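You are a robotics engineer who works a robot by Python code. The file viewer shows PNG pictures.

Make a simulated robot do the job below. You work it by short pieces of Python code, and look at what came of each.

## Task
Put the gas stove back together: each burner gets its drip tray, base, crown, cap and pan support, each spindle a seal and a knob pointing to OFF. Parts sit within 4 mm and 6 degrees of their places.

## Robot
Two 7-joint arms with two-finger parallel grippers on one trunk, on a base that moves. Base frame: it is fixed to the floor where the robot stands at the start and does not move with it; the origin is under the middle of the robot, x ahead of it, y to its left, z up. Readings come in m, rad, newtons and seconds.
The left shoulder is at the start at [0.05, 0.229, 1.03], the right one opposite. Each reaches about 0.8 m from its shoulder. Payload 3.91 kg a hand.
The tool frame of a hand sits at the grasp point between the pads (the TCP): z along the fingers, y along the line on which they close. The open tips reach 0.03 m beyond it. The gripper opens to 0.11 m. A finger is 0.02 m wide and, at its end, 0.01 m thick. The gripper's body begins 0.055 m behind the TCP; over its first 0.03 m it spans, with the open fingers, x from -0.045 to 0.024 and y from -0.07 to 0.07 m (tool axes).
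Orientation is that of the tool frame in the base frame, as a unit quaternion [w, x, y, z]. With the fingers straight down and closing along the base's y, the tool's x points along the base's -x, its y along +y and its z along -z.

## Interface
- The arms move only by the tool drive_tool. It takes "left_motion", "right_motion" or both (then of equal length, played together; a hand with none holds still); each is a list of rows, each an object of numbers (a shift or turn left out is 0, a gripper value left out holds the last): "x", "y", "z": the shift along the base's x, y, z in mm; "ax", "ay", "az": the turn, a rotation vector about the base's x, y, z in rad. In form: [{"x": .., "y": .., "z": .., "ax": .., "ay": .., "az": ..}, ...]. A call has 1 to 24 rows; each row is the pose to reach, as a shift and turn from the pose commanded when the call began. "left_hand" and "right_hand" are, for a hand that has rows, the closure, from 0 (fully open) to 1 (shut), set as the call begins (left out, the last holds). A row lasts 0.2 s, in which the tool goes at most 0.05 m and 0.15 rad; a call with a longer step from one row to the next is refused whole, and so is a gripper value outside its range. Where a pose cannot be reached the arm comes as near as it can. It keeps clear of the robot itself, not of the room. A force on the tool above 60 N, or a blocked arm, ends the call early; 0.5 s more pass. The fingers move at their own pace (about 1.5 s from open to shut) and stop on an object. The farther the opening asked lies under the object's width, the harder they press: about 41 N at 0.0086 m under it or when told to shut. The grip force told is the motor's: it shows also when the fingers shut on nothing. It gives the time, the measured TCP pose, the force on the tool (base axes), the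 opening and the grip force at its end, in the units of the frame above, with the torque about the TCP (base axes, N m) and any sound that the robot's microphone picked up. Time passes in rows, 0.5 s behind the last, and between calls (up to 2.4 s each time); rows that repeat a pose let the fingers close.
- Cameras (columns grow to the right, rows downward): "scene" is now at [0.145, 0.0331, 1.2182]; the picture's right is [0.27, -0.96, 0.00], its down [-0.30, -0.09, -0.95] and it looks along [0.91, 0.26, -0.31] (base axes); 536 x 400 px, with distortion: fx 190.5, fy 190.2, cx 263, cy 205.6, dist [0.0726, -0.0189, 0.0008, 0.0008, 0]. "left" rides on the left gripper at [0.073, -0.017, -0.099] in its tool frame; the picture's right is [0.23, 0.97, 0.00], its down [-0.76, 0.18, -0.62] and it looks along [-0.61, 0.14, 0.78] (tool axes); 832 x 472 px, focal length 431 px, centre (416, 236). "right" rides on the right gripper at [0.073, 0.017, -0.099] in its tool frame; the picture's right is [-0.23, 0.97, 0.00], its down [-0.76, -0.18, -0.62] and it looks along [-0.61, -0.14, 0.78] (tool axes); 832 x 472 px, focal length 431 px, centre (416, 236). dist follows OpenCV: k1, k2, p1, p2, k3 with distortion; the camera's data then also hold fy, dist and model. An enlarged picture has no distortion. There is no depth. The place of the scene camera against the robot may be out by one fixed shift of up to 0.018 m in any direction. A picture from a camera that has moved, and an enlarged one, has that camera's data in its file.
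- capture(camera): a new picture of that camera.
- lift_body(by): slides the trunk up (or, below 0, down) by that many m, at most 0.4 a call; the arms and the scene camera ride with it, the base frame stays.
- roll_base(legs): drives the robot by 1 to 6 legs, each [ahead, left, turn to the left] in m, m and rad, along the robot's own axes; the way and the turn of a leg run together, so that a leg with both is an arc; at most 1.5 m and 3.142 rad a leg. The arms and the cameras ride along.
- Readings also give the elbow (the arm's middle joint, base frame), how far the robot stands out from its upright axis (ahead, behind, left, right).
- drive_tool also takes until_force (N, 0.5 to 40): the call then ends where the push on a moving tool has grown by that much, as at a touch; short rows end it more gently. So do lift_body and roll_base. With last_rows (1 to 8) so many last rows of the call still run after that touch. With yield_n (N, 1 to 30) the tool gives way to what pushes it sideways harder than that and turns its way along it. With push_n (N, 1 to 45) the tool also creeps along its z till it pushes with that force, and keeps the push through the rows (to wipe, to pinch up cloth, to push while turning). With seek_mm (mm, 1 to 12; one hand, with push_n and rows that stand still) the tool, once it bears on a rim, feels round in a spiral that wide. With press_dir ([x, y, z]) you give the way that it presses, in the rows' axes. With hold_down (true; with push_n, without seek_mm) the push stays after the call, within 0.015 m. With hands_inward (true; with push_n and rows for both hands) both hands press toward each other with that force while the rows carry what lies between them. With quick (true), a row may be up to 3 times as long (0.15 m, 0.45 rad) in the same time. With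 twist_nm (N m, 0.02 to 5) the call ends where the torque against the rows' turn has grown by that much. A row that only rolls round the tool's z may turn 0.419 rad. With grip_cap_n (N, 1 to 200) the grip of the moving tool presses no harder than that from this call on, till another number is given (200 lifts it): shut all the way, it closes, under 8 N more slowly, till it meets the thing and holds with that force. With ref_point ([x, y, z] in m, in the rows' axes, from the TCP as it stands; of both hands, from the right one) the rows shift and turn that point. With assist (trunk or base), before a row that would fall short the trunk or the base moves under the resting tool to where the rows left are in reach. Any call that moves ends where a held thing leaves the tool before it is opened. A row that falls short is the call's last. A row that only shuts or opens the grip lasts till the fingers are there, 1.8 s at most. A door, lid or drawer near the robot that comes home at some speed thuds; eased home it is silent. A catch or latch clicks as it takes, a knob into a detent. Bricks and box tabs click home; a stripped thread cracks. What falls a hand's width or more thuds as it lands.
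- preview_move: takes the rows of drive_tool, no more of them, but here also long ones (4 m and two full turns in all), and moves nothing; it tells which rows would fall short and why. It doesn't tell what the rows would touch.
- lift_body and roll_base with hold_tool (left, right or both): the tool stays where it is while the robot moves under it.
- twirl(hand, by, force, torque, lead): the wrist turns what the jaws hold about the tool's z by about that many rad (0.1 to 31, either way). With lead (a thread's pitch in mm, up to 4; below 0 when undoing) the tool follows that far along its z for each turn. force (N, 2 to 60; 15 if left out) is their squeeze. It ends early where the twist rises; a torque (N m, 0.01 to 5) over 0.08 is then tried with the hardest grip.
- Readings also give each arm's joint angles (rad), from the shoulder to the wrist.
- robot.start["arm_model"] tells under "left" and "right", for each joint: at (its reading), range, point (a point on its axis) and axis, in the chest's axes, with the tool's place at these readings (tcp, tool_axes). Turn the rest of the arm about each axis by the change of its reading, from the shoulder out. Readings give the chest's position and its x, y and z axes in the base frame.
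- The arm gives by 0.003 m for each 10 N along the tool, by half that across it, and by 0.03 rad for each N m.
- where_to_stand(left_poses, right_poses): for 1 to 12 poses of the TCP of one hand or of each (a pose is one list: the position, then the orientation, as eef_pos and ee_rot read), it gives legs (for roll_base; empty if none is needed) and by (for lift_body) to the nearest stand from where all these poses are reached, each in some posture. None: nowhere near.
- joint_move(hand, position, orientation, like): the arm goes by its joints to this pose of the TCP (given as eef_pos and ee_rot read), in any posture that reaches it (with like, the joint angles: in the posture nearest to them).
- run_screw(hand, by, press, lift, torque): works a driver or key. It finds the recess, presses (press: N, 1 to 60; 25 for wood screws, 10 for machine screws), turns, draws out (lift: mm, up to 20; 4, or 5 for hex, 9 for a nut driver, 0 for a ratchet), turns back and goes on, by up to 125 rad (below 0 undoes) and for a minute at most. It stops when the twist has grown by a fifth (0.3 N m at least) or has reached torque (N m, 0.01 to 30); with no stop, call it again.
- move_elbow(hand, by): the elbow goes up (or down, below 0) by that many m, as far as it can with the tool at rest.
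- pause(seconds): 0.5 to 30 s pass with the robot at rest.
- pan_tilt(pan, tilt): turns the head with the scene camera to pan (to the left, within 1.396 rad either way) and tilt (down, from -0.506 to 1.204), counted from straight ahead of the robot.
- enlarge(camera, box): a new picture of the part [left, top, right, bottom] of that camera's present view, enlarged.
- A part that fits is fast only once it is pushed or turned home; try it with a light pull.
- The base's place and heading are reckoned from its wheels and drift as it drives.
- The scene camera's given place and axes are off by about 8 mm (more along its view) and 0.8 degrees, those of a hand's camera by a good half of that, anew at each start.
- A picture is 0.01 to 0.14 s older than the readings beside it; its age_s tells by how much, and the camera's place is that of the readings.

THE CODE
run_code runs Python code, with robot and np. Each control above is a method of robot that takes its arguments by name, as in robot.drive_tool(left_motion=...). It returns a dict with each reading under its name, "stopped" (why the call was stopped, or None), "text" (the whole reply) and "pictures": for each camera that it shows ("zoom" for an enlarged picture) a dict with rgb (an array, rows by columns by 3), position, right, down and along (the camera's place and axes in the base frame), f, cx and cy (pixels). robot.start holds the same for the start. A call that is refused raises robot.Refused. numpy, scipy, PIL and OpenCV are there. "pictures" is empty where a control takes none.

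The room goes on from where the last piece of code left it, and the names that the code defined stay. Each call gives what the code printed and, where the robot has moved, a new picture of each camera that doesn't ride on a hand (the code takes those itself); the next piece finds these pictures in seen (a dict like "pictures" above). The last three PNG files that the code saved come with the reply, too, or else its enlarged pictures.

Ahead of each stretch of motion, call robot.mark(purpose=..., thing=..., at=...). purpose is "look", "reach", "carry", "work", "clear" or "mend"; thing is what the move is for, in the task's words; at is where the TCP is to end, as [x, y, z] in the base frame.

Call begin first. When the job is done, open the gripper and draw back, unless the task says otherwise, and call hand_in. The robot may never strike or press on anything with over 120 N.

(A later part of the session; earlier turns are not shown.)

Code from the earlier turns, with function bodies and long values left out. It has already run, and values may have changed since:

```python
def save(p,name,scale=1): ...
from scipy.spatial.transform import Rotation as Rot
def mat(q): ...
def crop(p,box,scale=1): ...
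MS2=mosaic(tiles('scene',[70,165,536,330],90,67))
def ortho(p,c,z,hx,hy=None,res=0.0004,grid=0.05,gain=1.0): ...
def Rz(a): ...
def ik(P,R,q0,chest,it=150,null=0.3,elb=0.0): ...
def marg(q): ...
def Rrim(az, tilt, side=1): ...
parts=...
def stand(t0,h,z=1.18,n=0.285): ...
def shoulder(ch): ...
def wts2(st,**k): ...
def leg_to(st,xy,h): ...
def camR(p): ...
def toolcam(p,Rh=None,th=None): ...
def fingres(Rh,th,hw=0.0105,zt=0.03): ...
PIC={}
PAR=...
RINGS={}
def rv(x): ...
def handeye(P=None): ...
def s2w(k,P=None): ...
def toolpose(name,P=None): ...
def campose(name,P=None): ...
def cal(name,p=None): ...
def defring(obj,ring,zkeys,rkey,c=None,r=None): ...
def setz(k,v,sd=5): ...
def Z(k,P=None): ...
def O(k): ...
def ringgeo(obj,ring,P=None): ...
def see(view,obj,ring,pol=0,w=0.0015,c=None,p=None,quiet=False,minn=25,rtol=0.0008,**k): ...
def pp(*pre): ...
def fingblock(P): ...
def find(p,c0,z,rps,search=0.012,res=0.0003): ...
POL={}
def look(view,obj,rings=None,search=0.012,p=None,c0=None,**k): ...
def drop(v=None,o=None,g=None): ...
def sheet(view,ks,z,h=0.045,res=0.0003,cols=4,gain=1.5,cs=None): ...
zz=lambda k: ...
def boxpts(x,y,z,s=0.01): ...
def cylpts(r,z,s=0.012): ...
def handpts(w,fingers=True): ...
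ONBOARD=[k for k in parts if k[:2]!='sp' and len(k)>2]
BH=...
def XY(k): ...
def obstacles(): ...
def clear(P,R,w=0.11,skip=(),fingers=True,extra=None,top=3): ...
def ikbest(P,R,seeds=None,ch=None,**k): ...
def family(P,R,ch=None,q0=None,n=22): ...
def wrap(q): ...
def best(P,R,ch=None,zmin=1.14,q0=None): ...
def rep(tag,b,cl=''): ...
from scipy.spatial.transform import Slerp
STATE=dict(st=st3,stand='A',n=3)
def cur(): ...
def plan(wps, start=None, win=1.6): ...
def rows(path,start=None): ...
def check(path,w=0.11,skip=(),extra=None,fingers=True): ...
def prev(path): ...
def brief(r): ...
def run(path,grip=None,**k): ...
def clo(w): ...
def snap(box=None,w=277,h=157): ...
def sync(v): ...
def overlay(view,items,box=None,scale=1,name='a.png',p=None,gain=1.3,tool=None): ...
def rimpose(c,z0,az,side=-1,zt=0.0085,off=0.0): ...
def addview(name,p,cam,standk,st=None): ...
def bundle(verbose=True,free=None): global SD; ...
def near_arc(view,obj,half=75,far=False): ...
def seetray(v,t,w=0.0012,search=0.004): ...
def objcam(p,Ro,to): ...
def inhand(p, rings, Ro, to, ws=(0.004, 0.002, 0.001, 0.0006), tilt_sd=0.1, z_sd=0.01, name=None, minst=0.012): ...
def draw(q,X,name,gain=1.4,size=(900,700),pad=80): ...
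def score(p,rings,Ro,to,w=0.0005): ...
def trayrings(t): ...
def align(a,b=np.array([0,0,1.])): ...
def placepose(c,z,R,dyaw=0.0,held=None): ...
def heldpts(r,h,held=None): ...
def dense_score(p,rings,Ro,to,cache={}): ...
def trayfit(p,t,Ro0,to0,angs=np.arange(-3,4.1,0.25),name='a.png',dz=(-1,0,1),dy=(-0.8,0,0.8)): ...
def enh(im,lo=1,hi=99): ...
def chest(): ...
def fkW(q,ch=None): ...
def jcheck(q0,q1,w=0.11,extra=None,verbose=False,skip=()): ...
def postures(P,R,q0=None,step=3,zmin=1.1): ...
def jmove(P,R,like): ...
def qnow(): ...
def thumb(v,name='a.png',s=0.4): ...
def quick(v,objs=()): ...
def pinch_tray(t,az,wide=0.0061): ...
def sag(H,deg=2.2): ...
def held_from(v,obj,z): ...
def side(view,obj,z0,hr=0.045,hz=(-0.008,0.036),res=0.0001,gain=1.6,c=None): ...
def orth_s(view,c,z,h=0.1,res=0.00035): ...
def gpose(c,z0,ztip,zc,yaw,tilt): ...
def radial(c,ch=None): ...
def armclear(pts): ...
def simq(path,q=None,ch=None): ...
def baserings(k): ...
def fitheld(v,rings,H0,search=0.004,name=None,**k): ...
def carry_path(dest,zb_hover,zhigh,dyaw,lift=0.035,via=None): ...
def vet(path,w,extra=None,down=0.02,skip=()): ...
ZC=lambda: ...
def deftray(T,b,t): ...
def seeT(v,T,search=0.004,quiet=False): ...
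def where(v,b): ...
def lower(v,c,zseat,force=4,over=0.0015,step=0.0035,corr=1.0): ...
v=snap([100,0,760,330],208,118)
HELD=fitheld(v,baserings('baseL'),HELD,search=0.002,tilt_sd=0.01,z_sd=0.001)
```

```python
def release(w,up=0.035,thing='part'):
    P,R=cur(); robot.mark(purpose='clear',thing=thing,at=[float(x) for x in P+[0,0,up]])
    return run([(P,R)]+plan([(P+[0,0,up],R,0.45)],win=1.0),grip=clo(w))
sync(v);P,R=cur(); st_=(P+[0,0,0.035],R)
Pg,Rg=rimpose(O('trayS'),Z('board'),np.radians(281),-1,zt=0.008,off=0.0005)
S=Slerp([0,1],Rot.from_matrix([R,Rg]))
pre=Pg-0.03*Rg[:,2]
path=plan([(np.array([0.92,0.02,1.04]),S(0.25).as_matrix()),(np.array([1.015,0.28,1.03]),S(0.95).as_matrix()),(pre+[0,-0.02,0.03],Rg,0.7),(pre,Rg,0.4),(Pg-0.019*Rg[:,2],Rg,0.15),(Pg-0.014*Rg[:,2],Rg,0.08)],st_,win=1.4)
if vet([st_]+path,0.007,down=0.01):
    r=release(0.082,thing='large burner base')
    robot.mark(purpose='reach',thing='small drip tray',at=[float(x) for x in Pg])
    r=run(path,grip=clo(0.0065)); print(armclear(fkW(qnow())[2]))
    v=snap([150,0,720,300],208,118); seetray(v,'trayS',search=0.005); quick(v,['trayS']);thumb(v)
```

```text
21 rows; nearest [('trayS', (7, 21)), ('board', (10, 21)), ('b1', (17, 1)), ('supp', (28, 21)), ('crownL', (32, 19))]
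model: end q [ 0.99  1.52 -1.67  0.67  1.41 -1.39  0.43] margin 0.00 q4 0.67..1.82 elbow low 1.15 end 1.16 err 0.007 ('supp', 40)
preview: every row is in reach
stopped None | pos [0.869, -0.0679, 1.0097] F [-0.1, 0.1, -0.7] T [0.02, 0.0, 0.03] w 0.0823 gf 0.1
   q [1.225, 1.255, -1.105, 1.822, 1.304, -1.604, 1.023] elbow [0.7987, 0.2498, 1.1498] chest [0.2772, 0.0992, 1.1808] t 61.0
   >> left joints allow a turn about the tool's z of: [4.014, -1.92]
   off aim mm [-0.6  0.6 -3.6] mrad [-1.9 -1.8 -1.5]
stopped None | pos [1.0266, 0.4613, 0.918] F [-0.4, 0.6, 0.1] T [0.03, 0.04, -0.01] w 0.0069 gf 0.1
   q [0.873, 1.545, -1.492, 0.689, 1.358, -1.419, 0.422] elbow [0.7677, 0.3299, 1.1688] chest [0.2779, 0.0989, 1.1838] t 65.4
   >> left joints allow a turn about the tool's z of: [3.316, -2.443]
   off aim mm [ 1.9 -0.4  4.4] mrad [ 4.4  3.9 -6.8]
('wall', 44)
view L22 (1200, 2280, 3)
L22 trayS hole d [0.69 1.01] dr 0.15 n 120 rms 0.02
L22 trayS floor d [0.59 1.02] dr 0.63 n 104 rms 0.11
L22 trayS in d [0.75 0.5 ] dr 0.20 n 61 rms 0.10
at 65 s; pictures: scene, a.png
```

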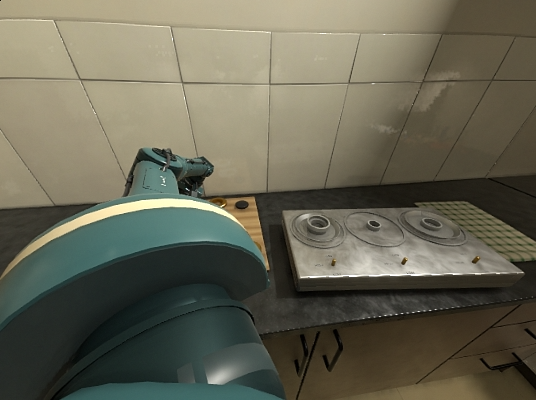

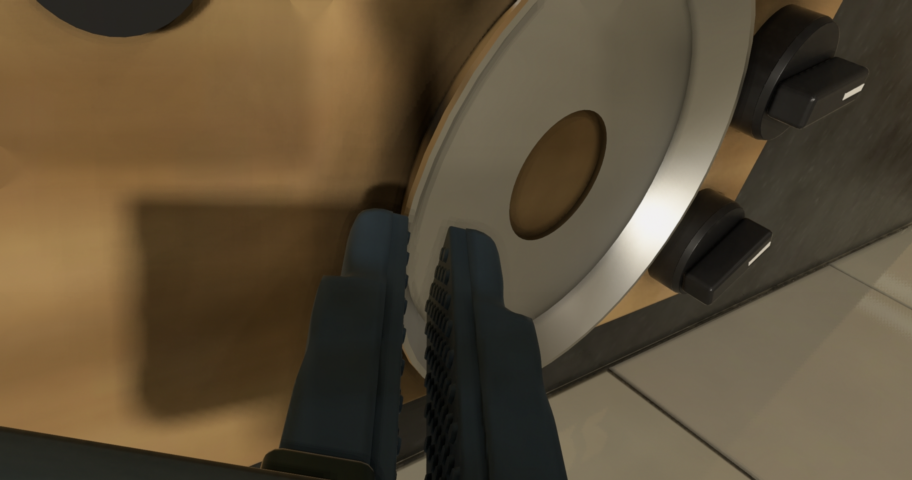

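```python
def run(path,grip=None,**k):
    start=cur(); r=None; last=np.linalg.norm(path[-1][0]-(path[-2][0] if len(path)>1 else start[0]))
    n=int(np.ceil(len(path)/24)); m=int(np.ceil(len(path)/n))
    for i in range(0,len(path),m):
        seg=path[i:i+m]; a=dict(left_motion=rows(seg,start),**k)
        if grip is not None and i==0: a['left_hand']=float(grip)
        r=robot.drive_tool(**a); start=seg[-1]
        if r['stopped']: break
    STATE['st']=r
    Pm,Rm=np.array(r['left_eef_pos']),mat(r['left_ee_rot'])
    dp=Pm-start[0];da=Rot.from_matrix(Rm@start[1].T).as_rotvec()
    print('t',r['t'],'pos',r['left_eef_pos'],'F',r['left_force'],'w',r['left_gripper_width'],'gf',r['left_gripper_force'],'q',np.round(r['left_joint angles'],2),'ez %.2f cz %.3f'%(r['left_elbow'][2],r['chest position'][2]),'off',np.round(dp*1e3,1),np.round(da*1e3))
    for l in r['text'].split('\n'):
        if not l.startswith(('t:','left_','right_','trunk travel','robot x','stands','chest','head','left joints allow')): print('   >>',l)
    if r['stopped'] or np.linalg.norm(dp)>0.008 or k.get('push_n') or k.get('yield_n'): STATE['pose']=(Pm,Rm)
    else:
        kk=0.4 if last<0.002 else 0.1
        STATE['pose']=(start[0]+kk*dp,rv(kk*da)@start[1])
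    return r
seetray(v,'trayS',search=0.002);bundle();sync(v)
Pg,Rg=rimpose(O('trayS'),Z('board'),np.radians(281),-1,zt=0.008,off=0.0009)
P,R=cur();d=Pg-P; lat=d-(d@R[:,2])*R[:,2];print(R.T@d*1e3)
r=run([(P+lat*0.7+0.2*(d-lat),R),(P+lat+0.45*(d-lat),R),(P+lat+0.7*(d-lat),R),(P+lat+0.88*(d-lat),R),(Pg,R)],until_force=3)
v=snap([300,0,720,300],208,118); seetray(v,'trayS',search=0.004); quick(v); sync(v)
P,R=cur(); print('left over, tool axes',np.round(R.T@(Pg-P)*1e3,1));thumb(v,s=0.35)
```

```text
L22 trayS hole d [0.03 0.03] dr -0.03 n 120 rms 0.02
L22 trayS floor d [-0.04  0.  ] dr 0.02 n 102 rms 0.10
L22 trayS in d [ 0.02 -0.29] dr -0.19 n 62 rms 0.10
hand-eye [-3.75  2.31  0.69  2.34  1.55 -5.62] +- [0.25 0.14 0.44 0.35 0.52 0.62]
worst [(1.4, ('L8', 'sp1', 'top')), (1.1, ('L4', 'baseL', 'out')), (1.0, 'cam:right'), (1.0, ('L14', 'trayM', 'floor'))]
[ 1.2254 -1.9843 17.4449]
t 66.8 pos [1.0235, 0.4703, 0.9051] F [-0.3, -1.6, 1.1] w 0.0066 gf 0.0 q [ 0.82  1.53 -1.52  0.65  1.42 -1.36  0.41] ez 1.16 cz 1.184 off [ 0.4 -0.6  1.8] [ 0. -2. -2.]
view L23 (1200, 1680, 3)
L23 trayS hole d [0.47 1.47] dr 0.19 n 120 rms 0.02
L23 trayS floor d [0.41 1.46] dr 0.36 n 113 rms 0.13
L23 trayS in d [0.5  1.85] dr 0.89 n 66 rms 0.06
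left over, tool axes [-0.2  0.4  1.3]
at 67 s; pictures: scene, a.png
```

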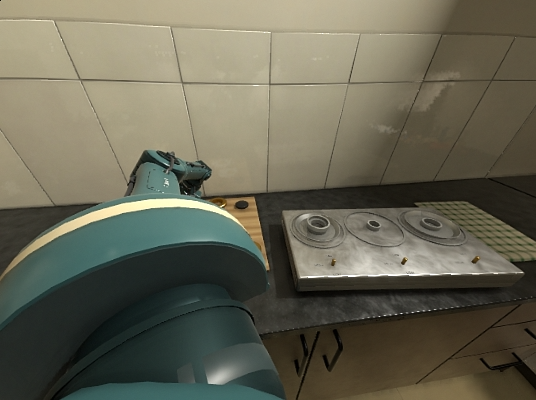

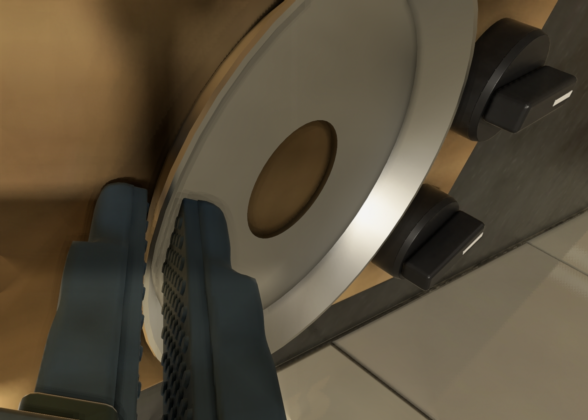

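```python
H0=held_from(v,'trayS',Z('board'));H0=(H0[0],H0[1]-[0,0.0004,0.0015]);HELD=sag(H0,2.5)
P,R=cur();ONBOARD.remove('trayS')
W=lambda x,y,z,az:placepose((x,y),z,R,np.radians(az-281))
Ph,Rp=W(*O('b2'),ZC()+0.016,140)
path=plan([(P+[0,0,0.03],R,0.4),(*W(1.015,0.50,0.96,279),0.7),(*W(1.01,0.30,1.0,262),0.9),W(0.99,0.05,1.005,225),W(0.94,-0.14,1.0,175),W(*O('b2'),0.992,140),(Ph+[0,0,0.006],Rp,0.35),(Ph,Rp,0.1)],win=1.4)
print(clear(Ph-[0,0,0.031],Rp,0.007))
if vet(path,0.003,heldpts(0.069,0.014),0.03):
    r=run([(P+R@[0,0.0004,0.0018],R)],grip=1.0); STATE['pose']=(P+R@[0,0.0004,0.0018],R)
    robot.mark(purpose='carry',thing='small drip tray',at=[float(x) for x in Ph-[0,0,0.031]])
    r=run(path)
    v=snap([0,0,720,300],208,118); thumb(v)
```

```text
[('stove', 0), ('b1', 27), ('b2', 32)]
29 rows; nearest [('board', (2, 1)), ('knobC', (8, 1)), ('knobB', (16, 1)), ('supp', (22, 1)), ('wall', (31, 3))]
model: end q [ 1.62  1.   -1.89  1.91  0.71 -1.12 -0.07] margin 0.00 q4 0.68..1.95 elbow low 1.17 end 1.19 err 0.030 ('supp', 40)
preview: every row is in reach
t 67.3 pos [1.0217, 0.472, 0.9039] F [0.0, 0.5, 1.6] w 0.0039 gf 40.9 q [ 0.82  1.53 -1.52  0.65  1.42 -1.36  0.41] ez 1.16 cz 1.184 off [-1.2  0.8  1. ] [2. 1. 1.]
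t 74.1 pos [0.8299, -0.1976, 0.9974] F [-0.2, -0.4, -0.6] w 0.0039 gf 41.0 q [ 1.69  1.02 -1.88  1.94  0.79 -1.17 -0.12] ez 1.20 cz 1.184 off [-1.4  0.9  0.3] [1. 2. 0.]
view L24 (1200, 2880, 3)
at 74 s; pictures: scene, a.png
```

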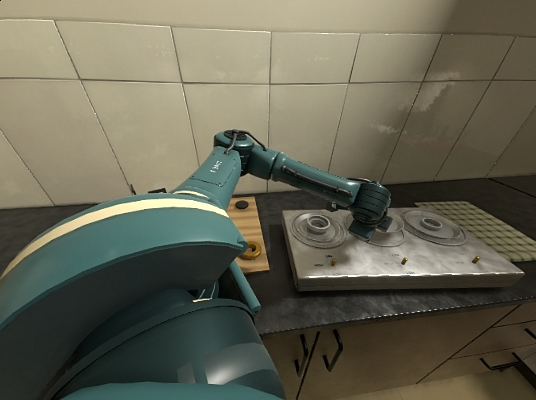

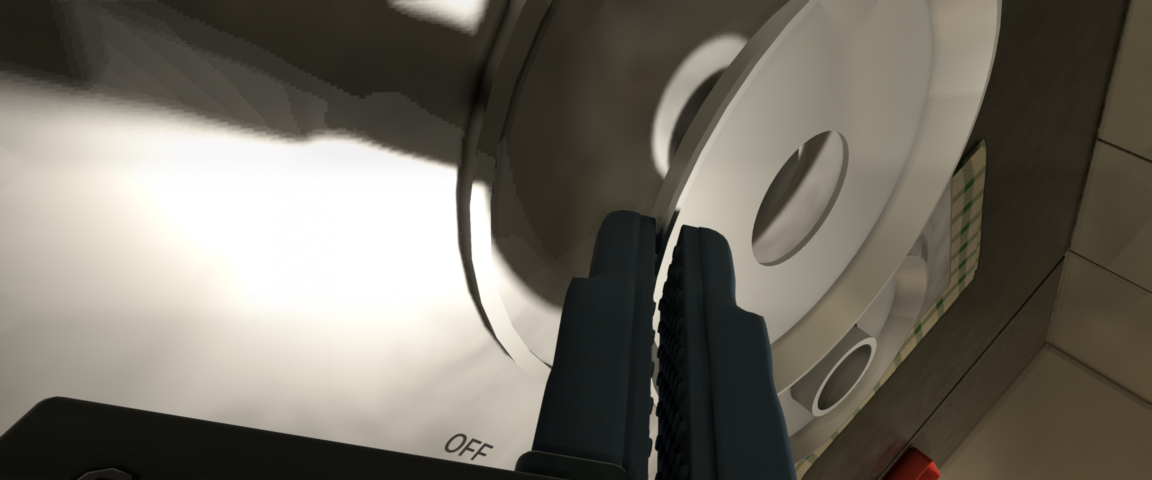

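```python
HELD=trayfit(PIC[v],'trayS',*H0,angs=np.arange(-3,8,0.3),name='b.png',dz=(-1.5,0,1.5))
look(v,'b3',search=0.006,w=0.001);quick(v);where(v,'b2')
P,R=cur(); Pv=toolpose(v)[1]; STATE['pose']=(0.5*(P+Pv),R);P,R=cur()
P1,R1=placepose(O('b2'),ZC()+0.0035,R)
r=run(plan([(P1+[0,0,0.004],R1,0.15),(P1,R1,0.07)],win=1.0),until_force=3)
v=snap([300,0,720,300],208,118)
HELD=trayfit(PIC[v],'trayS',*HELD,angs=np.arange(-1,1.6,0.25),name=None,dz=(-0.5,0,0.5),dy=(-0.4,0,0.4))
c,_=find(cal(v),O('b2'),ZC(),[(ringgeo('b2','in')[2],1),(ringgeo('b2','out')[2],-1)],0.004)
see(v,'b2','in',pol=1,arc=near_arc(v,'b2',80,True),w=0.001,rtol=0.0006,c=c,minst=0.008)
see(v,'b2','out',pol=-1,arc=near_arc(v,'b2',70,True),w=0.001,rtol=0.0006,c=c,minst=0.008)
look(v,'b3',search=0.006,w=0.001)
quick(v);where(v,'b2');overlay(v,[('b2','out'),('b2','in')],name='a.png')
```

```text
[3.46, 3.46, 3.43, 3.43, 3.33, 3.24] [ 3.81  0.21 -0.11 -0.07  0.22]
in hand: shift [ 0.04  0.44 -0.19] tilt deg [0.09 0.  ] inliers  149/150(-0.05) 150/150(-0.10) 106/122(0.03) 64/95(0.05) 60/93(-0.06) 59/59(0.02) | at [ 0.34 38.19 80.75]
L24 b3 out d [ 0.22 -1.72] dr 0.20 n 115 rms 0.08
L24 b3 in d [ 0.26 -1.79] dr -0.06 n 119 rms 0.08
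part - place, mm [-0.58  0.48] bottom z above stove 29.1 tilt [ 20.3 -18.9] mrad
t 75.4 pos [0.8313, -0.1973, 0.9838] F [-0.7, 0.4, -1.0] w 0.0039 gf 40.7 q [ 1.66  1.02 -1.89  1.94  0.71 -1.14 -0.08] ez 1.19 cz 1.184 off [ 1.5  0.  -1.1] [ 2. -2.  2.]
view L25 (1200, 1680, 3)
[3.45, 3.44, 3.42, 3.4, 3.38, 3.36] [-0.05 -0.1   0.09  0.13  0.7 ]
in hand: shift [ 0.06 -0.07  0.03] tilt deg [0.02 0.02] inliers  140/150(-0.02) 148/150(-0.09) 105/121(0.05) 61/94(0.03) 56/89(-0.09) 58/58(0.03) | at [ 0.14 38.33 81.33]
L25 b2 in d [0.2  0.68] dr 0.03 n 120 rms 0.03
L25 b2 out d [0.74 0.19] dr -0.56 n 91 rms 0.05
L25 b3 out d [-0.09  2.74] dr -0.17 n 117 rms 0.08
L25 b3 in d [0.05 2.68] dr -0.45 n 102 rms 0.10
part - place, mm [1.17 0.1 ] bottom z above stove 18.1 tilt [-0.7 -0.2] mrad
at 75 s; pictures: scene, b.png, a.png
```

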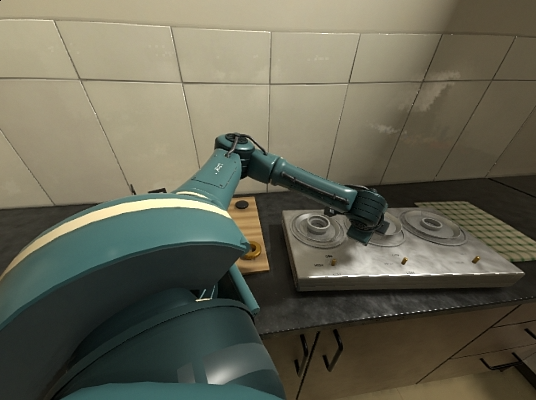

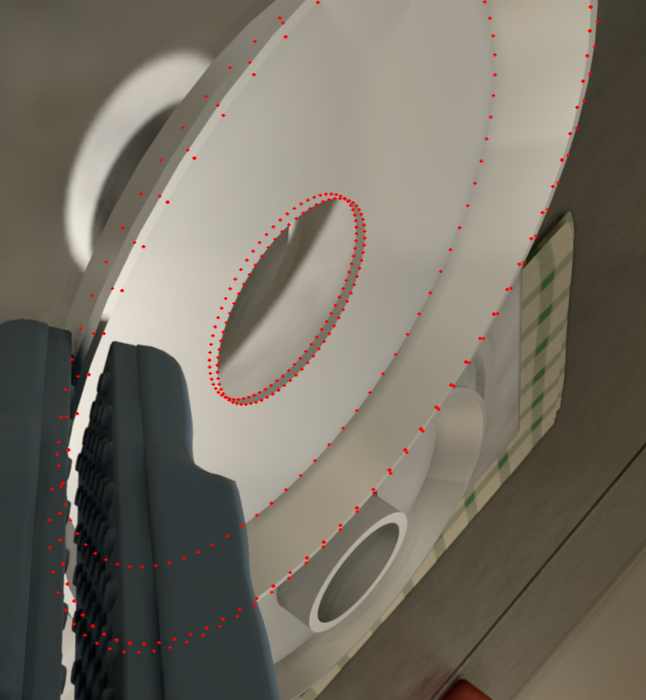

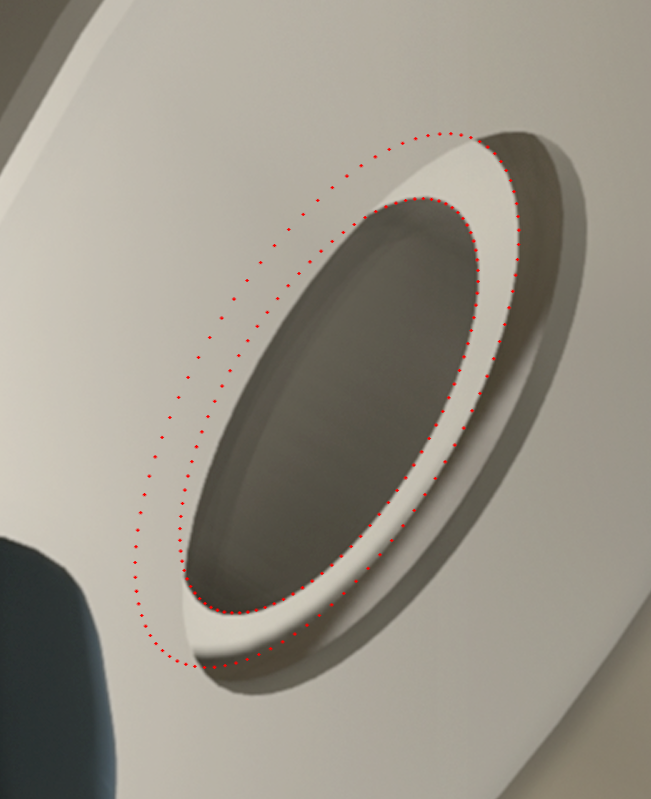

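```python
drop(v,'b2','out');quick(v);where(v,'b2')
sync(v);P,R=cur();cb=R@HELD[1]+P;d=np.r_[O('b2')-cb[:2],0];h=cb[2]-Z('stove')-0.001
r=run([(P+d,R),(P+d-[0,0,0.0015],R),(P+d-[0,0,0.004],R),(P+d-[0,0,0.008],R),(P+d-[0,0,0.012],R),(P+d-[0,0,h-0.0015],R),(P+d-[0,0,h],R)],until_force=3)
v=snap([300,0,720,300],208,118);look(v,'b2',search=0.004,w=0.001);quick(v);where(v,'b2');thumb(v,s=0.3)
```

```text
part - place, mm [1.21 0.11] bottom z above stove 18.1 tilt [-0.9 -0.3] mrad
t 77.3 pos [0.8289, -0.197, 0.9668] F [-0.9, -0.4, -0.4] w 0.0039 gf 41.4 q [ 1.61  1.   -1.9   1.92  0.67 -1.13 -0.05] ez 1.18 cz 1.184 off [-0.6 -0.  -0.1] [ 0. -2.  1.]
view L26 (1200, 1680, 3)
L26 b2 out d [-0.48  0.21] dr -0.00 n 120 rms 0.05
L26 b2 in d [-0.45  0.2 ] dr 0.03 n 120 rms 0.05
part - place, mm [ 0.04 -0.94] bottom z above stove 0.8 tilt [-1.6 -0. ] mrad
at 77 s; pictures: scene, a.png
```

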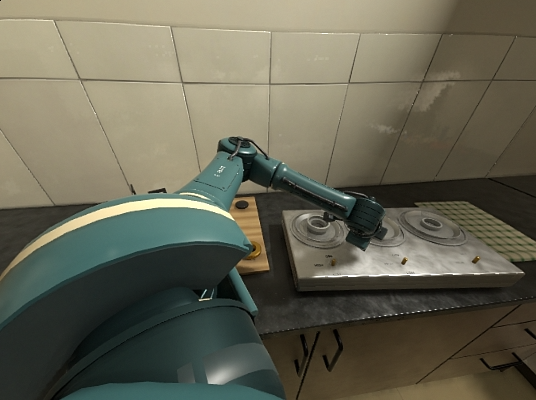

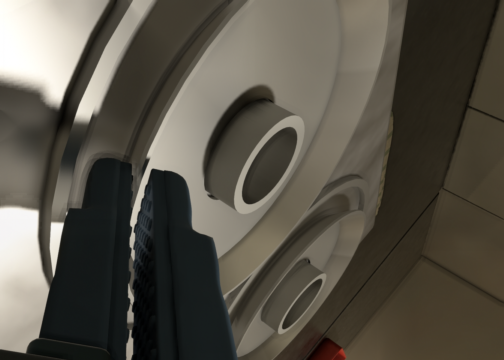

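```python
zb=Z('board')
save(np.hstack([ortho(cal('S2'),(0.87,0.62),zb+0.024,0.19,0.07,res=0.00035,grid=0.02,gain=1.6),ortho(cal('L22'),(0.87,0.62),zb+0.03,0.19,0.07,res=0.00035,grid=0.02,gain=1.6),ortho(cal('L2'),(0.87,0.62),zb+0.03,0.19,0.07,res=0.00035,grid=0.02,gain=1.6)]),'a.png')
```

```text
at 77 s; pictures: a.png
```

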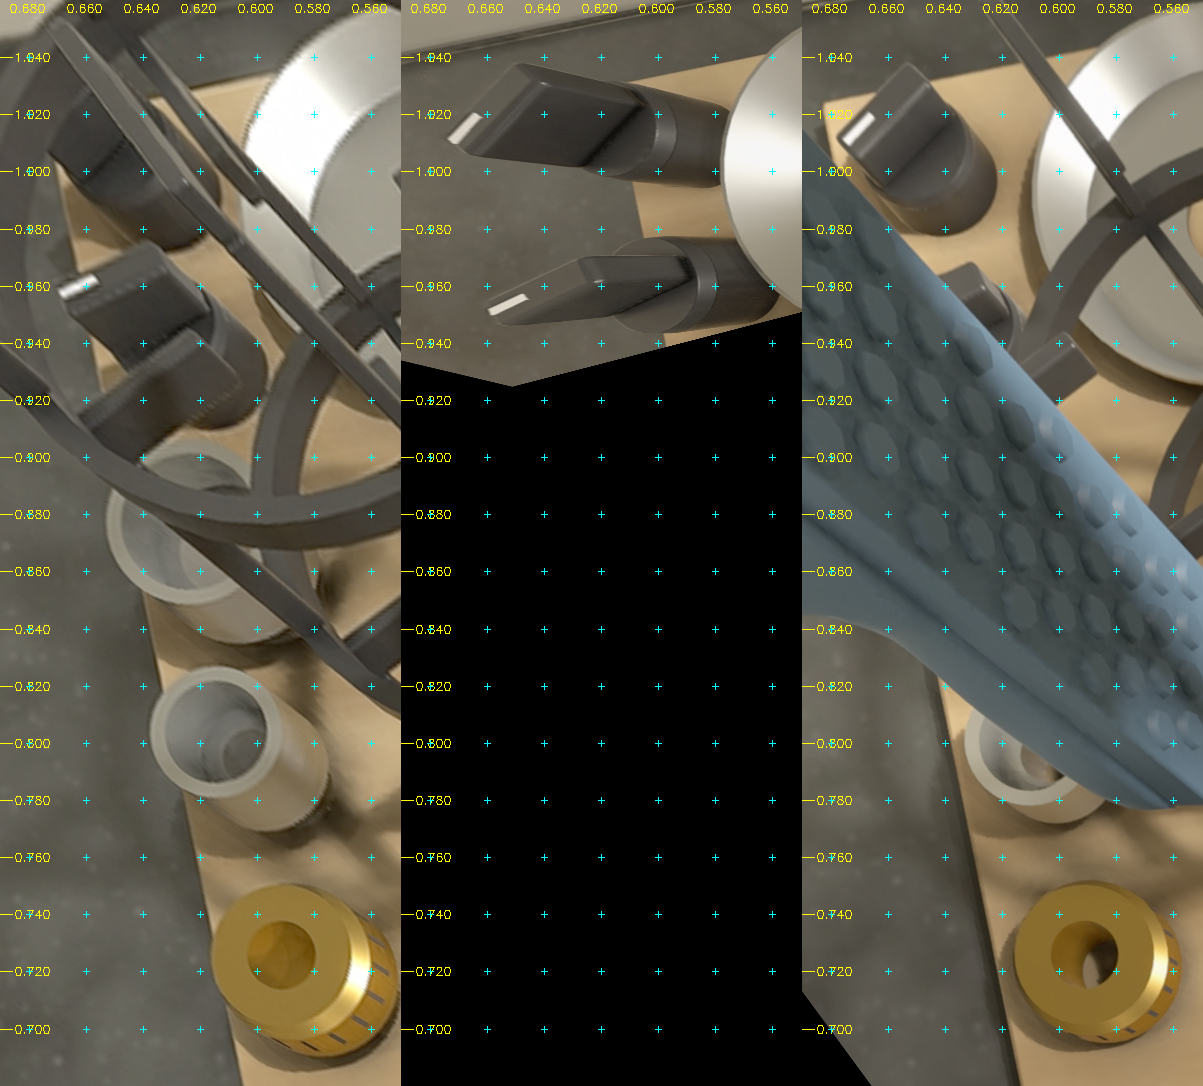

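```python
PAR['o:baseM'][:]=[877,623.5];parts['knobB']=(0.960,0.642);parts['knobC']=(1.021,0.660);PAR['r:baseMout'][:]=29;PAR['r:baseMin'][:]=23.85
BH['b2']=[(.019,.017),(.069,.014)]
for k,w in (('baseS',0.057),('baseM',0.069)):
  for tilt in (0,10):
    for yaw in (-120,-105,-90,-75,-60,-45,0,15,30):
        Pg,Rg=gpose(O(k),zb,0.008,0.017,np.radians(yaw),np.radians(tilt))
        cl=clear(Pg,Rg,w,skip=(k,'board'))
        if cl[0][1]<5: continue
        ps=postures(Pg,Rg,q0=np.array([1.3,2.3,-1.7,1.1,1.8,-1.3,0.4+np.radians(50-yaw)]))
        if not ps: print(k,tilt,yaw,cl,None);continue
        q,el=min(ps,key=lambda f:abs(f[0][0]-1.2)); print(k,tilt,yaw,cl,np.round(q,2),armclear(fkW(q)[2]))
```

```text
baseS 0 -105 [('baseM', 5), ('supp', 6), ('crownS', 9)] [ 1.24  2.37 -2.1   1.13  2.18 -1.04 -2.32] ('supp', 31)
baseS 0 -90 [('baseM', 5), ('crownS', 7), ('supp', 20)] [ 1.21  2.36 -2.12  1.13  2.24 -1.02 -2.08] ('supp', 31)
baseS 0 -75 [('baseM', 5), ('crownS', 8), ('supp', 22)] [ 1.17  2.34 -2.14  1.13  2.3  -0.99 -1.84] ('supp', 31)
baseS 0 -60 [('baseM', 5), ('crownS', 7), ('supp', 19)] [ 1.22  2.36 -2.11  1.13  2.22 -1.03 -1.55] ('supp', 31)
baseS 10 -120 [('supp', 6), ('baseM', 9), ('crownS', 14)] [ 1.22  2.19 -2.31  0.84  2.58 -1.23 -2.83] ('supp', 52)
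baseS 10 -90 [('baseM', 5), ('crownS', 7), ('supp', 36)] [ 1.19  2.24 -2.32  0.89  2.68 -1.15 -2.37] ('supp', 61)
baseS 10 -75 [('baseM', 5), ('crownS', 8), ('supp', 41)] [ 1.23  2.3  -2.25  0.95  2.58 -1.12 -2.08] ('supp', 62)
baseS 10 -45 [('baseM', 10), ('crownS', 11), ('supp', 19)] [ 1.18  2.36 -2.23  1.07  2.6  -0.97 -1.56] ('supp', 58)
baseM 0 -120 [('baseS', 14), ('supp', 26), ('knobB', 30)] [ 1.17  2.01 -2.38  0.68  2.7  -1.11 -2.81] ('supp', 33)
baseM 0 -105 [('baseS', 6), ('knobB', 20), ('supp', 30)] [ 1.23  2.04 -2.33  0.68  2.58 -1.13 -2.51] ('supp', 33)
baseM 0 -90 [('baseS', 5), ('knobB', 16), ('supp', 29)] [ 1.21  2.03 -2.35  0.68  2.63 -1.12 -2.26] ('supp', 33)
baseM 0 -75 [('baseS', 5), ('supp', 15), ('knobB', 17)] [ 1.18  2.02 -2.37  0.68  2.68 -1.11 -2.01] ('supp', 33)
baseM 0 0 [('supp', 7), ('baseS', 45), ('knobB', 55)] [ 1.17  2.01 -2.38  0.68  2.71 -1.11 -0.71] ('supp', 33)
baseM 0 15 [('supp', 8), ('baseS', 44), ('knobB', 61)] [ 1.23  2.04 -2.33  0.68  2.58 -1.13 -0.41] ('supp', 33)
baseM 10 -120 [('baseS', 12), ('knobB', 25), ('supp', 42)] None
baseM 10 -105 [('baseS', 5), ('knobB', 16), ('supp', 49)] None
baseM 10 -90 [('baseS', 5), ('knobB', 14), ('supp', 45)] None
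baseM 10 -75 [('baseS', 5), ('knobB', 17), ('supp', 30)] [ 1.67  1.99 -2.54  0.27  2.58 -1.42 -2.16] ('supp', 31)
baseM 10 -60 [('baseS', 6), ('supp', 14), ('knobB', 19)] [ 1.42  2.03 -2.52  0.49  2.8  -1.26 -1.9 ] ('supp', 43)
baseM 10 -45 [('supp', 5), ('baseS', 13), ('knobB', 23)] [ 1.22  1.67  2.54  0.63 -1.95 -1.32 -2.03] ('supp', 31)
baseM 10 0 [('supp', 6), ('baseS', 43), ('knobB', 53)] [ 1.22  2.2  -2.2   0.91  2.51 -0.92 -0.66] ('supp', 33)
at 77 s; pictures: none, as the robot has not moved
```

```python
sync(v);P,R=cur();out=P-0.016*R[:,2]
GY,GT=np.radians(-52),np.radians(11)
Pg,Rg=gpose(O('baseS'),zb,0.008,0.017,GY,GT);print(clear(Pg,Rg,0.056,skip=('baseS','board')))
S=Slerp([0,1],Rot.from_matrix([R,Rg]));Sm=lambda s:S(s).as_matrix()
p1=plan([(out,R,0.3),(out+[0,0.02,0.05],R,0.8),(np.array([0.87,0.10,1.10]),Sm(0.75),1)],win=1.2)
hov=Pg+[0,0,0.026]
p2=plan([(np.array([0.86,0.30,1.115]),Rg),(np.array([0.815,0.56,1.115]),Rg),(Pg+[0,0.004,0.16],Rg),(hov+[0,0,0.02],Rg,0.8),(hov+[0,0,0.005],Rg,0.25),(hov,Rg,0.08)],p1[-1],win=1.3)
check(p1,0.007);check(p2,0.056);vet(p1+p2,0.007,down=0.026)
```

```text
[('baseM', 7), ('crownS', 9), ('supp', 29)]
12 rows; nearest [('b2', (0, 1)), ('stove', (4, 1)), ('b1', (32, 1)), ('sp1', (38, 1)), ('board', (172, 9))]
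19 rows; nearest [('baseS', (10, 19)), ('baseM', (14, 19)), ('crownS', (18, 19)), ('supp', (27, 11)), ('stove', (149, 1))]
31 rows; nearest [('b2', (0, 1)), ('stove', (4, 1)), ('baseS', (8, 31)), ('supp', (28, 23)), ('baseM', (29, 31))]
model: end q [ 1.82  2.54 -1.68  1.03  1.57 -1.47 -1.43] margin 0.02 q4 1.03..2.20 elbow low 1.12 end 1.12 err 0.000 ('supp', 63)
preview: every row is in reach
at 77 s; pictures: scene
```

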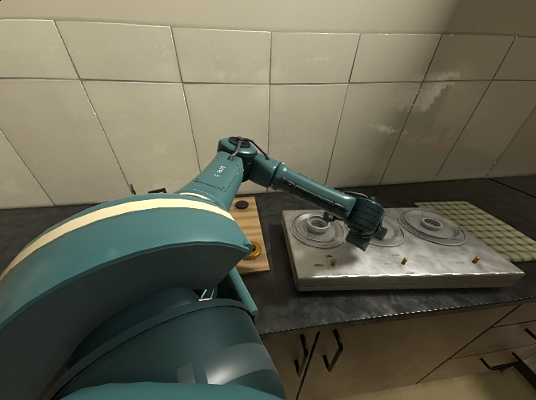

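```python
robot.mark(purpose='clear',thing='small drip tray',at=[float(x) for x in p1[-1][0]])
r=run([(P,R)]+p1,grip=clo(0.0078))
robot.mark(purpose='reach',thing='small burner base',at=[float(x) for x in Pg])
r=run(p2,grip=clo(0.056));print(armclear(fkW(qnow())[2]))
v=snap([0,0,832,330]);look(v,'baseS',search=0.005);look(v,'crownS',search=0.005);look(v,'baseM',search=0.005);bundle();pp('o:baseS','o:baseM','v:'+v);thumb(v)
```

```text
t 80.4 pos [0.87, 0.1008, 1.1005] F [0.6, -0.8, 0.8] w 0.0077 gf 0.0 q [ 2.02  1.82 -1.59  2.1   1.47 -1.74  0.  ] ez 1.16 cz 1.184 off [0.  0.8 0.5] [-1. -0.  2.]
t 84.6 pos [0.8004, 0.6179, 0.9356] F [1.1, 0.1, 0.4] w 0.0564 gf 0.0 q [ 1.89  2.55 -1.53  1.05  1.42 -1.6  -1.42] ez 1.11 cz 1.188 off [-1.3  0.1  0.1] [-2. -3.  5.]
('supp', 75)
view L27 (991, 2499, 3)
L27 baseS out d [-1.08 -0.57] dr 0.01 n 118 rms 0.03
L27 baseS in d [-1.12 -0.54] dr 0.03 n 120 rms 0.03
L27 crownS in d [-1.14 -0.6 ] dr 0.04 n 42 rms 0.02
L27 baseM out d [0.07 0.2 ] dr 0.06 n 80 rms 0.05
L27 baseM in d [0.12 0.2 ] dr 0.08 n 66 rms 0.05
hand-eye [-3.71  2.27  0.58  2.19  1.54 -5.87] +- [0.22 0.13 0.37 0.31 0.47 0.54]
worst [(1.3, ('L8', 'sp1', 'top')), (1.1, ('L4', 'baseL', 'out')), (1.0, 'cam:right'), (1.0, ('L18', 'trayS', 'floor'))]
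o:baseM [877.8  624.12] +- [0.55 0.43]
o:baseS [803.77 614.57] +- [0.41 0.4 ]
v:L27 [ 0.85  0.3  -0.    0.11 -0.27 -0.03] +- [0.34 0.48 0.4  0.89 0.91 0.98]
at 85 s; pictures: scene, a.png
```

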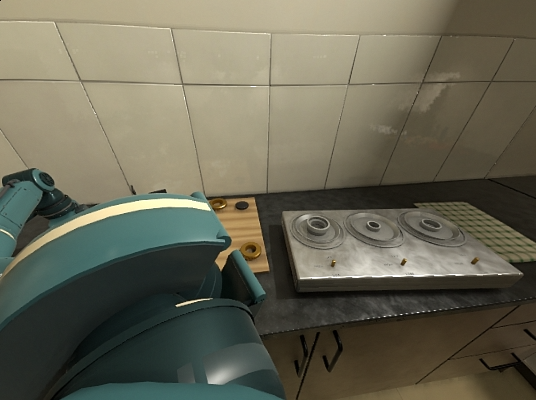

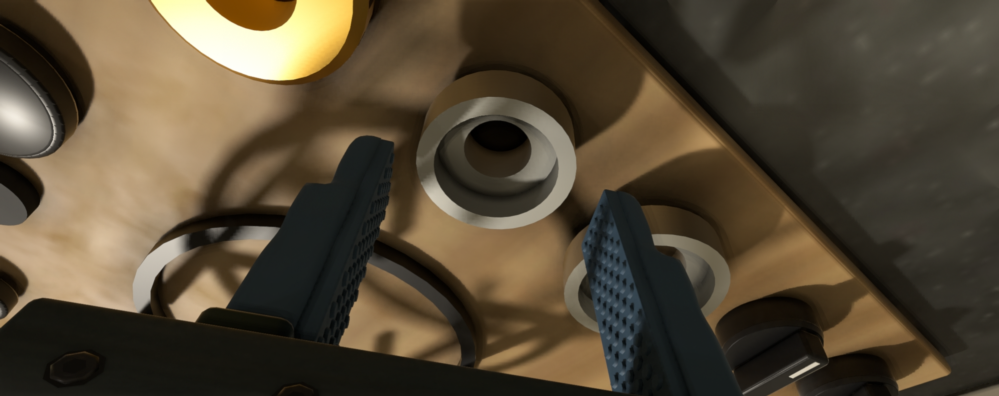

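```python
def grab(v,k,Pg,rings,H0z=None,speed=0.22,name='b.png',**kw):
    sync(v);P,R=cur()
    r=run(plan([(Pg,R,speed)],win=1.2),until_force=8)
    if r['stopped']: return None
    r=run([cur()],grip=1.0,**kw)
    v=snap([200,30,680,330],208,118)
    global HELD
    H0=held_from(v,k,Z('board') if H0z is None else H0z); H0[1][1]=H0[1][1]*0.3
    HELD=fitheld(v,rings,H0,name=name,tilt_sd=0.01,z_sd=0.001)
    ONBOARD.remove(k); return v
Pg,_=gpose(O('baseS'),Z('board'),0.008,0.017,GY,GT)
v=grab(v,'baseS',Pg,baserings('baseS'))
P,R=cur();Ph,Rp=placepose(O('b2'),ZC()+0.006,R,np.radians(5))
path=plan([(P+[0,0,0.035],R,0.5),(P+[0,0.004,0.16],R),(np.array([0.815,0.56,1.12]),R),(np.array([0.85,0.33,1.12]),Rp),(np.array([0.87,-0.05,1.06]),Rp),(Ph+[-0.005,0.02,0.04],Rp),(Ph+[0,0,0.016],Rp,0.6),(Ph+[0,0,0.005],Rp,0.2),(Ph,Rp,0.08)],win=1.3)
if vet(path,0.046,heldpts(0.023,0.024)):
    robot.mark(purpose='carry',thing='small burner base',at=[float(x) for x in Ph-[0,0,0.016]])
    r=run(path); v=snap([100,0,760,330],208,118); thumb(v)
```

```text
t 86.1 pos [0.8012, 0.6176, 0.9109] F [0.1, -0.6, -0.7] w 0.0564 gf 0.1 q [ 1.93  2.55 -1.57  1.03  1.4  -1.56 -1.44] ez 1.10 cz 1.188 off [-0.1 -0.1  1.2] [-2. -0.  1.]
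t 87.4 pos [0.8011, 0.6186, 0.9108] F [0.0, 1.2, -1.5] w 0.045 gf 40.8 q [ 1.93  2.55 -1.57  1.03  1.4  -1.56 -1.44] ez 1.10 cz 1.188 off [-0.2  0.9  1. ] [-2. -1. -0.]
view L28 (1200, 1920, 3)
in hand: shift [-0.33  0.13  0.34] tilt deg [ 0.05 -0.07] inliers  145/150(-0.03) 142/150(0.04) | at [ 4.84 -0.05 38.4 ]
28 rows; nearest [('b2', (6, 28)), ('board', (8, 1)), ('baseM', (12, 1)), ('crownS', (14, 1)), ('supp', (17, 6))]
model: end q [ 1.37  0.65 -1.26  1.04  1.24 -1.48  0.53] margin 0.01 q4 1.04..2.06 elbow low 1.11 end 1.14 err 0.000 ('supp', 67)
preview: every row is in reach
t 94.1 pos [0.8925, -0.2473, 0.9957] F [0.6, 0.5, -0.2] w 0.045 gf 41.1 q [ 1.45  0.67 -1.33  1.06  1.31 -1.5   0.54] ez 1.16 cz 1.183 off [ 0.3  2.  -0. ] [ 3. -1.  2.]
view L29 (1320, 2640, 3)
at 94 s; pictures: scene, b.png, a.png
```

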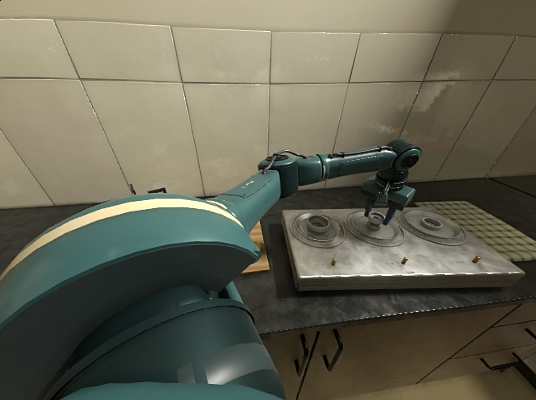

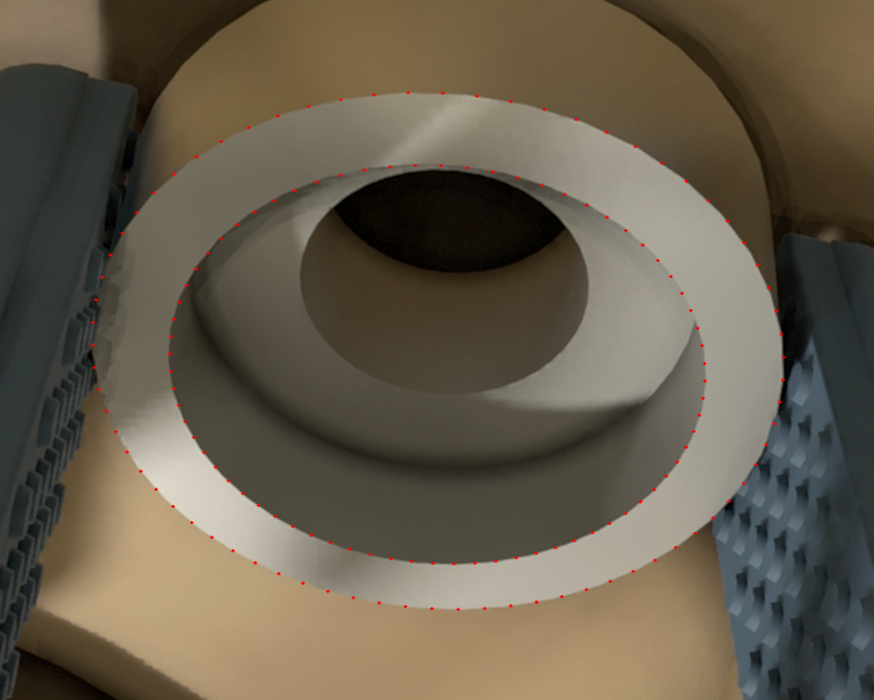

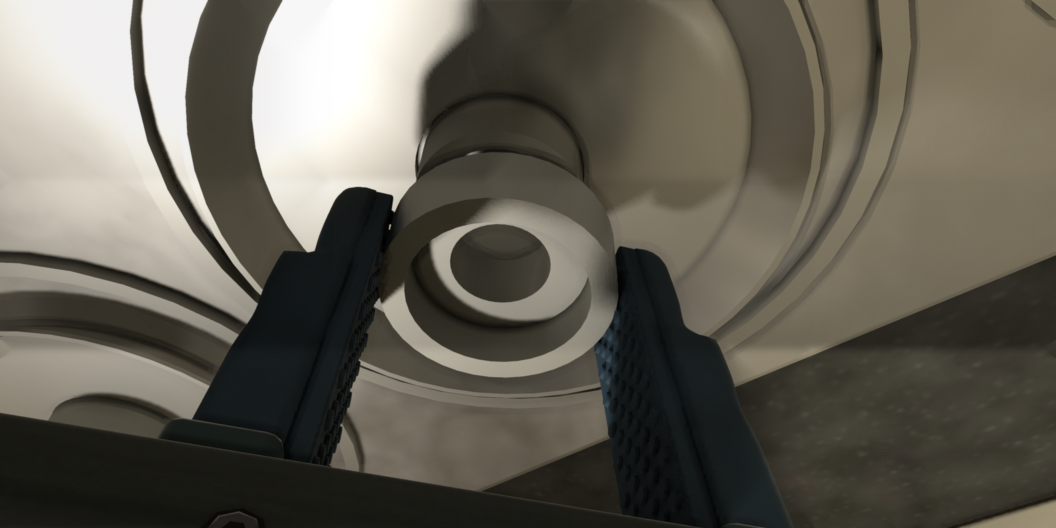

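```python
deftray('T2','b2','trayS')
def locate_collar(v,b,T,k):
    global HELD
    seeT(v,T);quick(v,[T])
    for _ in range(2):
        a=see(v,b,'out',pol=0,arc=near_arc(v,b,55),w=0.0016,minst=0.004,rtol=0.0006,quiet=not _)
        a=see(v,b,'in',pol=1,arc=near_arc(v,b,40),w=0.0016,minst=0.01,rtol=0.0006,quiet=not _)
        quick(v,[T])
    HELD=fitheld(v,baserings(k),HELD,search=0.002,tilt_sd=0.01,z_sd=0.001);where(v,b);pp('v:'+v);print('tray - socket',(O(T)-O(b))*1e3)
    overlay(v,[(b,'out'),(b,'in')])
locate_collar(v,'b2','T2','baseS')
```

```text
L29 T2 floor d [ 0.66 -0.51] dr 0.05 n 92 rms 0.07
L29 T2 in d [ 0.68 -0.43] dr -0.00 n 142 rms 0.06
L29 b2 out d [-0.12  0.04] dr -0.15 n 99 rms 0.05
L29 b2 in d [-0.86  1.01] dr -1.13 n 54 rms 0.07
in hand: shift [-0.26 -0.06  0.06] tilt deg [0.05 0.09] inliers  141/150(-0.01) 108/116(0.01) | at [ 4.76 -0.06 38.36]
part - place, mm [-0.12  1.79] bottom z above stove 22.3 tilt [ 1.  -3.2] mrad
v:L29 [-0.56 -0.23 -0.06 -0.02 -0.2  -0.  ] +- [0.07 0.08 0.07 0.9  0.93 1.  ]
tray - socket [ 0.0623 -0.6781]
at 94 s; pictures: a.png
```

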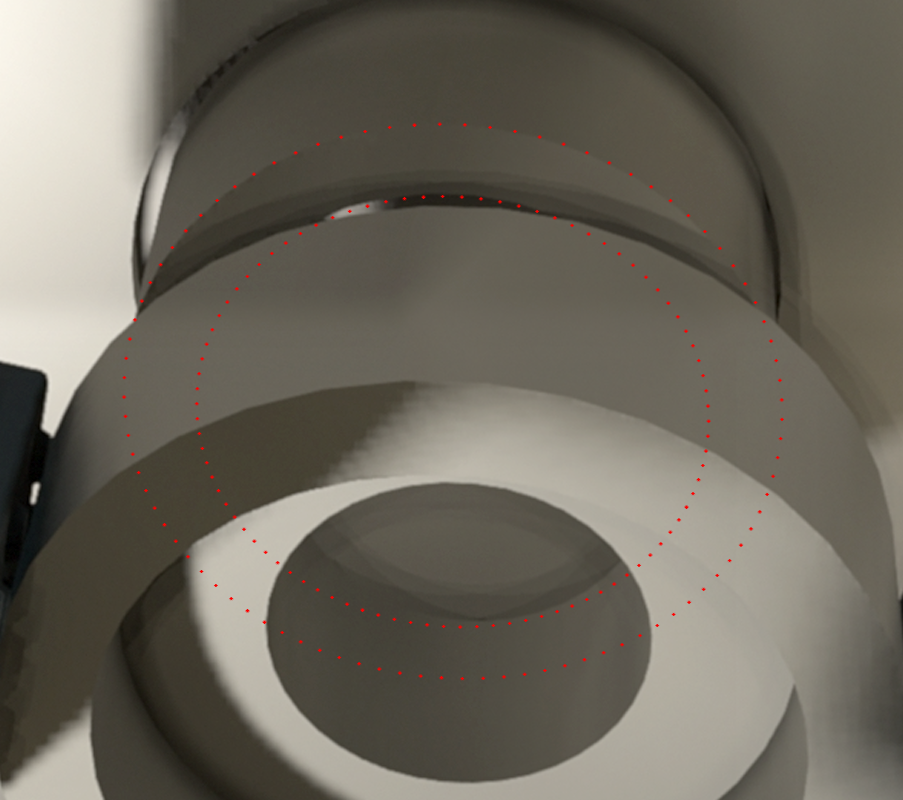

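```python
drop(v,'b2','in');quick(v,['T2']);where(v,'b2')
r=lower(v,O('b2'),ZC()-0.010,corr=0.85)
def after(T,b,rings):
    global HELD,v
    v=snap([100,0,760,330],208,118);seeT(v,T,quiet=True);quick(v);HELD=fitheld(v,rings,HELD,search=0.002,tilt_sd=0.01,z_sd=0.001);where(v,b);thumb(v,s=0.25)
after('T2','b2',baserings('baseS'))
```

```text
part - place, mm [-0.14  1.89] bottom z above stove 22.3 tilt [ 1.  -3.2] mrad
t 96.2 pos [0.8922, -0.2495, 0.9797] F [0.5, -0.3, 0.1] w 0.045 gf 40.6 q [ 1.42  0.66 -1.33  1.05  1.3  -1.47  0.54] ez 1.15 cz 1.183 off [ 0.  -0.4  1.5] [ 1. -0. -1.]
   >> stopped in row 6 (left hand): the force on the tool changed by as much as was asked; the commanded pose now lies on the row's line, as far along as the tool got
part bottom above its seat, mm: 0.0
view L30 (1320, 2640, 3)
in hand: shift [-0.02  0.04  0.01] tilt deg [0.07 0.03] inliers  143/150(-0.01) 103/112(0.03) | at [ 4.8  -0.05 38.33]
part - place, mm [-0.94 -0.35] bottom z above stove 6.0 tilt [ 1.4 -4.2] mrad
at 96 s; pictures: scene, a.png
```

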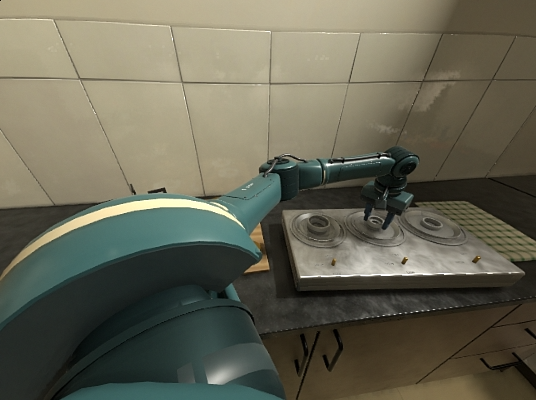

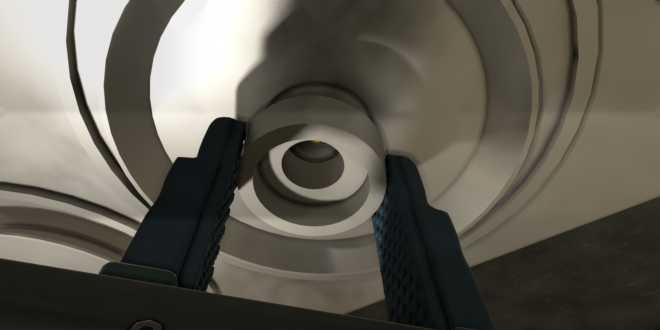

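```python
def seated(name,v):
    R_,t_=toolpose(v); PAR['o:'+name]=(R_@HELD[1]+t_)[:2]*1e3
seated('B2',v);PAR['o:B1']=PAR['o:b1']+[0.12,-0.78];BH['b2']=[(.023,.030),(.069,.014)]
for B,k in (('B1','baseL'),('B2','baseS'),('B3','baseM')):
    RINGS[(B,'out')]=(['stove','collar','cup'],k+'out');RINGS[(B,'in')]=(['stove','collar','cup'],k+'in');RINGS[(B,'low')]=(['stove','collar'],k+'out');POL[(B,'in')]=1
setz('cup',0.014,0.2)
def reach_path(Pg,Rg,zhigh,hover=0.024,via=None,up=0.035):
    P,R=cur();S=Slerp([0,1],Rot.from_matrix([R,Rg]));hov=Pg+[0,0,hover]
    d=hov-P;d[2]=0;L=np.linalg.norm(d);u=d/L
    a=P+u*min(0.06,0.2*L);a[2]=max(zhigh,P[2]+up); b=hov-u*min(0.05,0.2*L);b[2]=max(hov[2]+0.045,zhigh-0.04)
    mids=[(a,S(0.1).as_matrix()),(b,S(0.97).as_matrix())] if via is None else [(np.array(x[:3]),S(x[3]).as_matrix()) for x in via]
    return [(P,R)]+plan([(P+[0,0,up],R,0.55)]+mids+[(hov+[0,0,0.018],Rg,0.7),(hov+[0,0,0.004],Rg,0.3),(hov,Rg,0.1)],win=1.3)
def crownrings(k):
    r=float(PAR['r:'+k+'in'][0])*1e-3
    return [(r,Z('crown'),1,None),(r+0.0131,Z('crown'),0,None)]
sync(v);GY,GT=radial(O('crownL'))[0]-0.1,np.radians(10)
Pg,Rg=gpose(O('crownL'),Z('board'),0.004,0.0095,GY,GT);print(clear(Pg,Rg,0.092,skip=('crownL',)))
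path=reach_path(Pg,Rg,1.04)
if vet(path,0.092,down=0.024):
    robot.mark(purpose='reach',thing='large crown',at=[float(x) for x in Pg])
    r=run(path,grip=clo(0.092))
    v=snap([0,0,832,330]);look(v,'crownL',search=0.005);quick(v,['crownL']);thumb(v)
```

```text
[('board', 2), ('capL', 18), ('wall', 41)]
20 rows; nearest [('b2', (-1, 1)), ('crownL', (11, 20)), ('stove', (13, 1)), ('capL', (23, 20)), ('board', (26, 20))]
model: end q [ 1.25  1.64 -1.67  0.91  1.79 -1.09  0.37] margin 0.41 q4 0.91..1.50 elbow low 1.15 end 1.18 err 0.000 ('wall', 59)
preview: every row is in reach
t 101.1 pos [1.0739, 0.314, 0.9289] F [0.8, -0.6, 0.2] w 0.0915 gf 0.0 q [ 1.14  1.67 -1.48  0.94  1.75 -1.15  0.38] ez 1.18 cz 1.180 off [ 0.4  0.4 -0.9] [-5. -2. -2.]
view L31 (991, 2499, 3)
L31 crownL in d [-0.    0.51] dr -0.09 n 103 rms 0.02
at 101 s; pictures: scene, a.png
```

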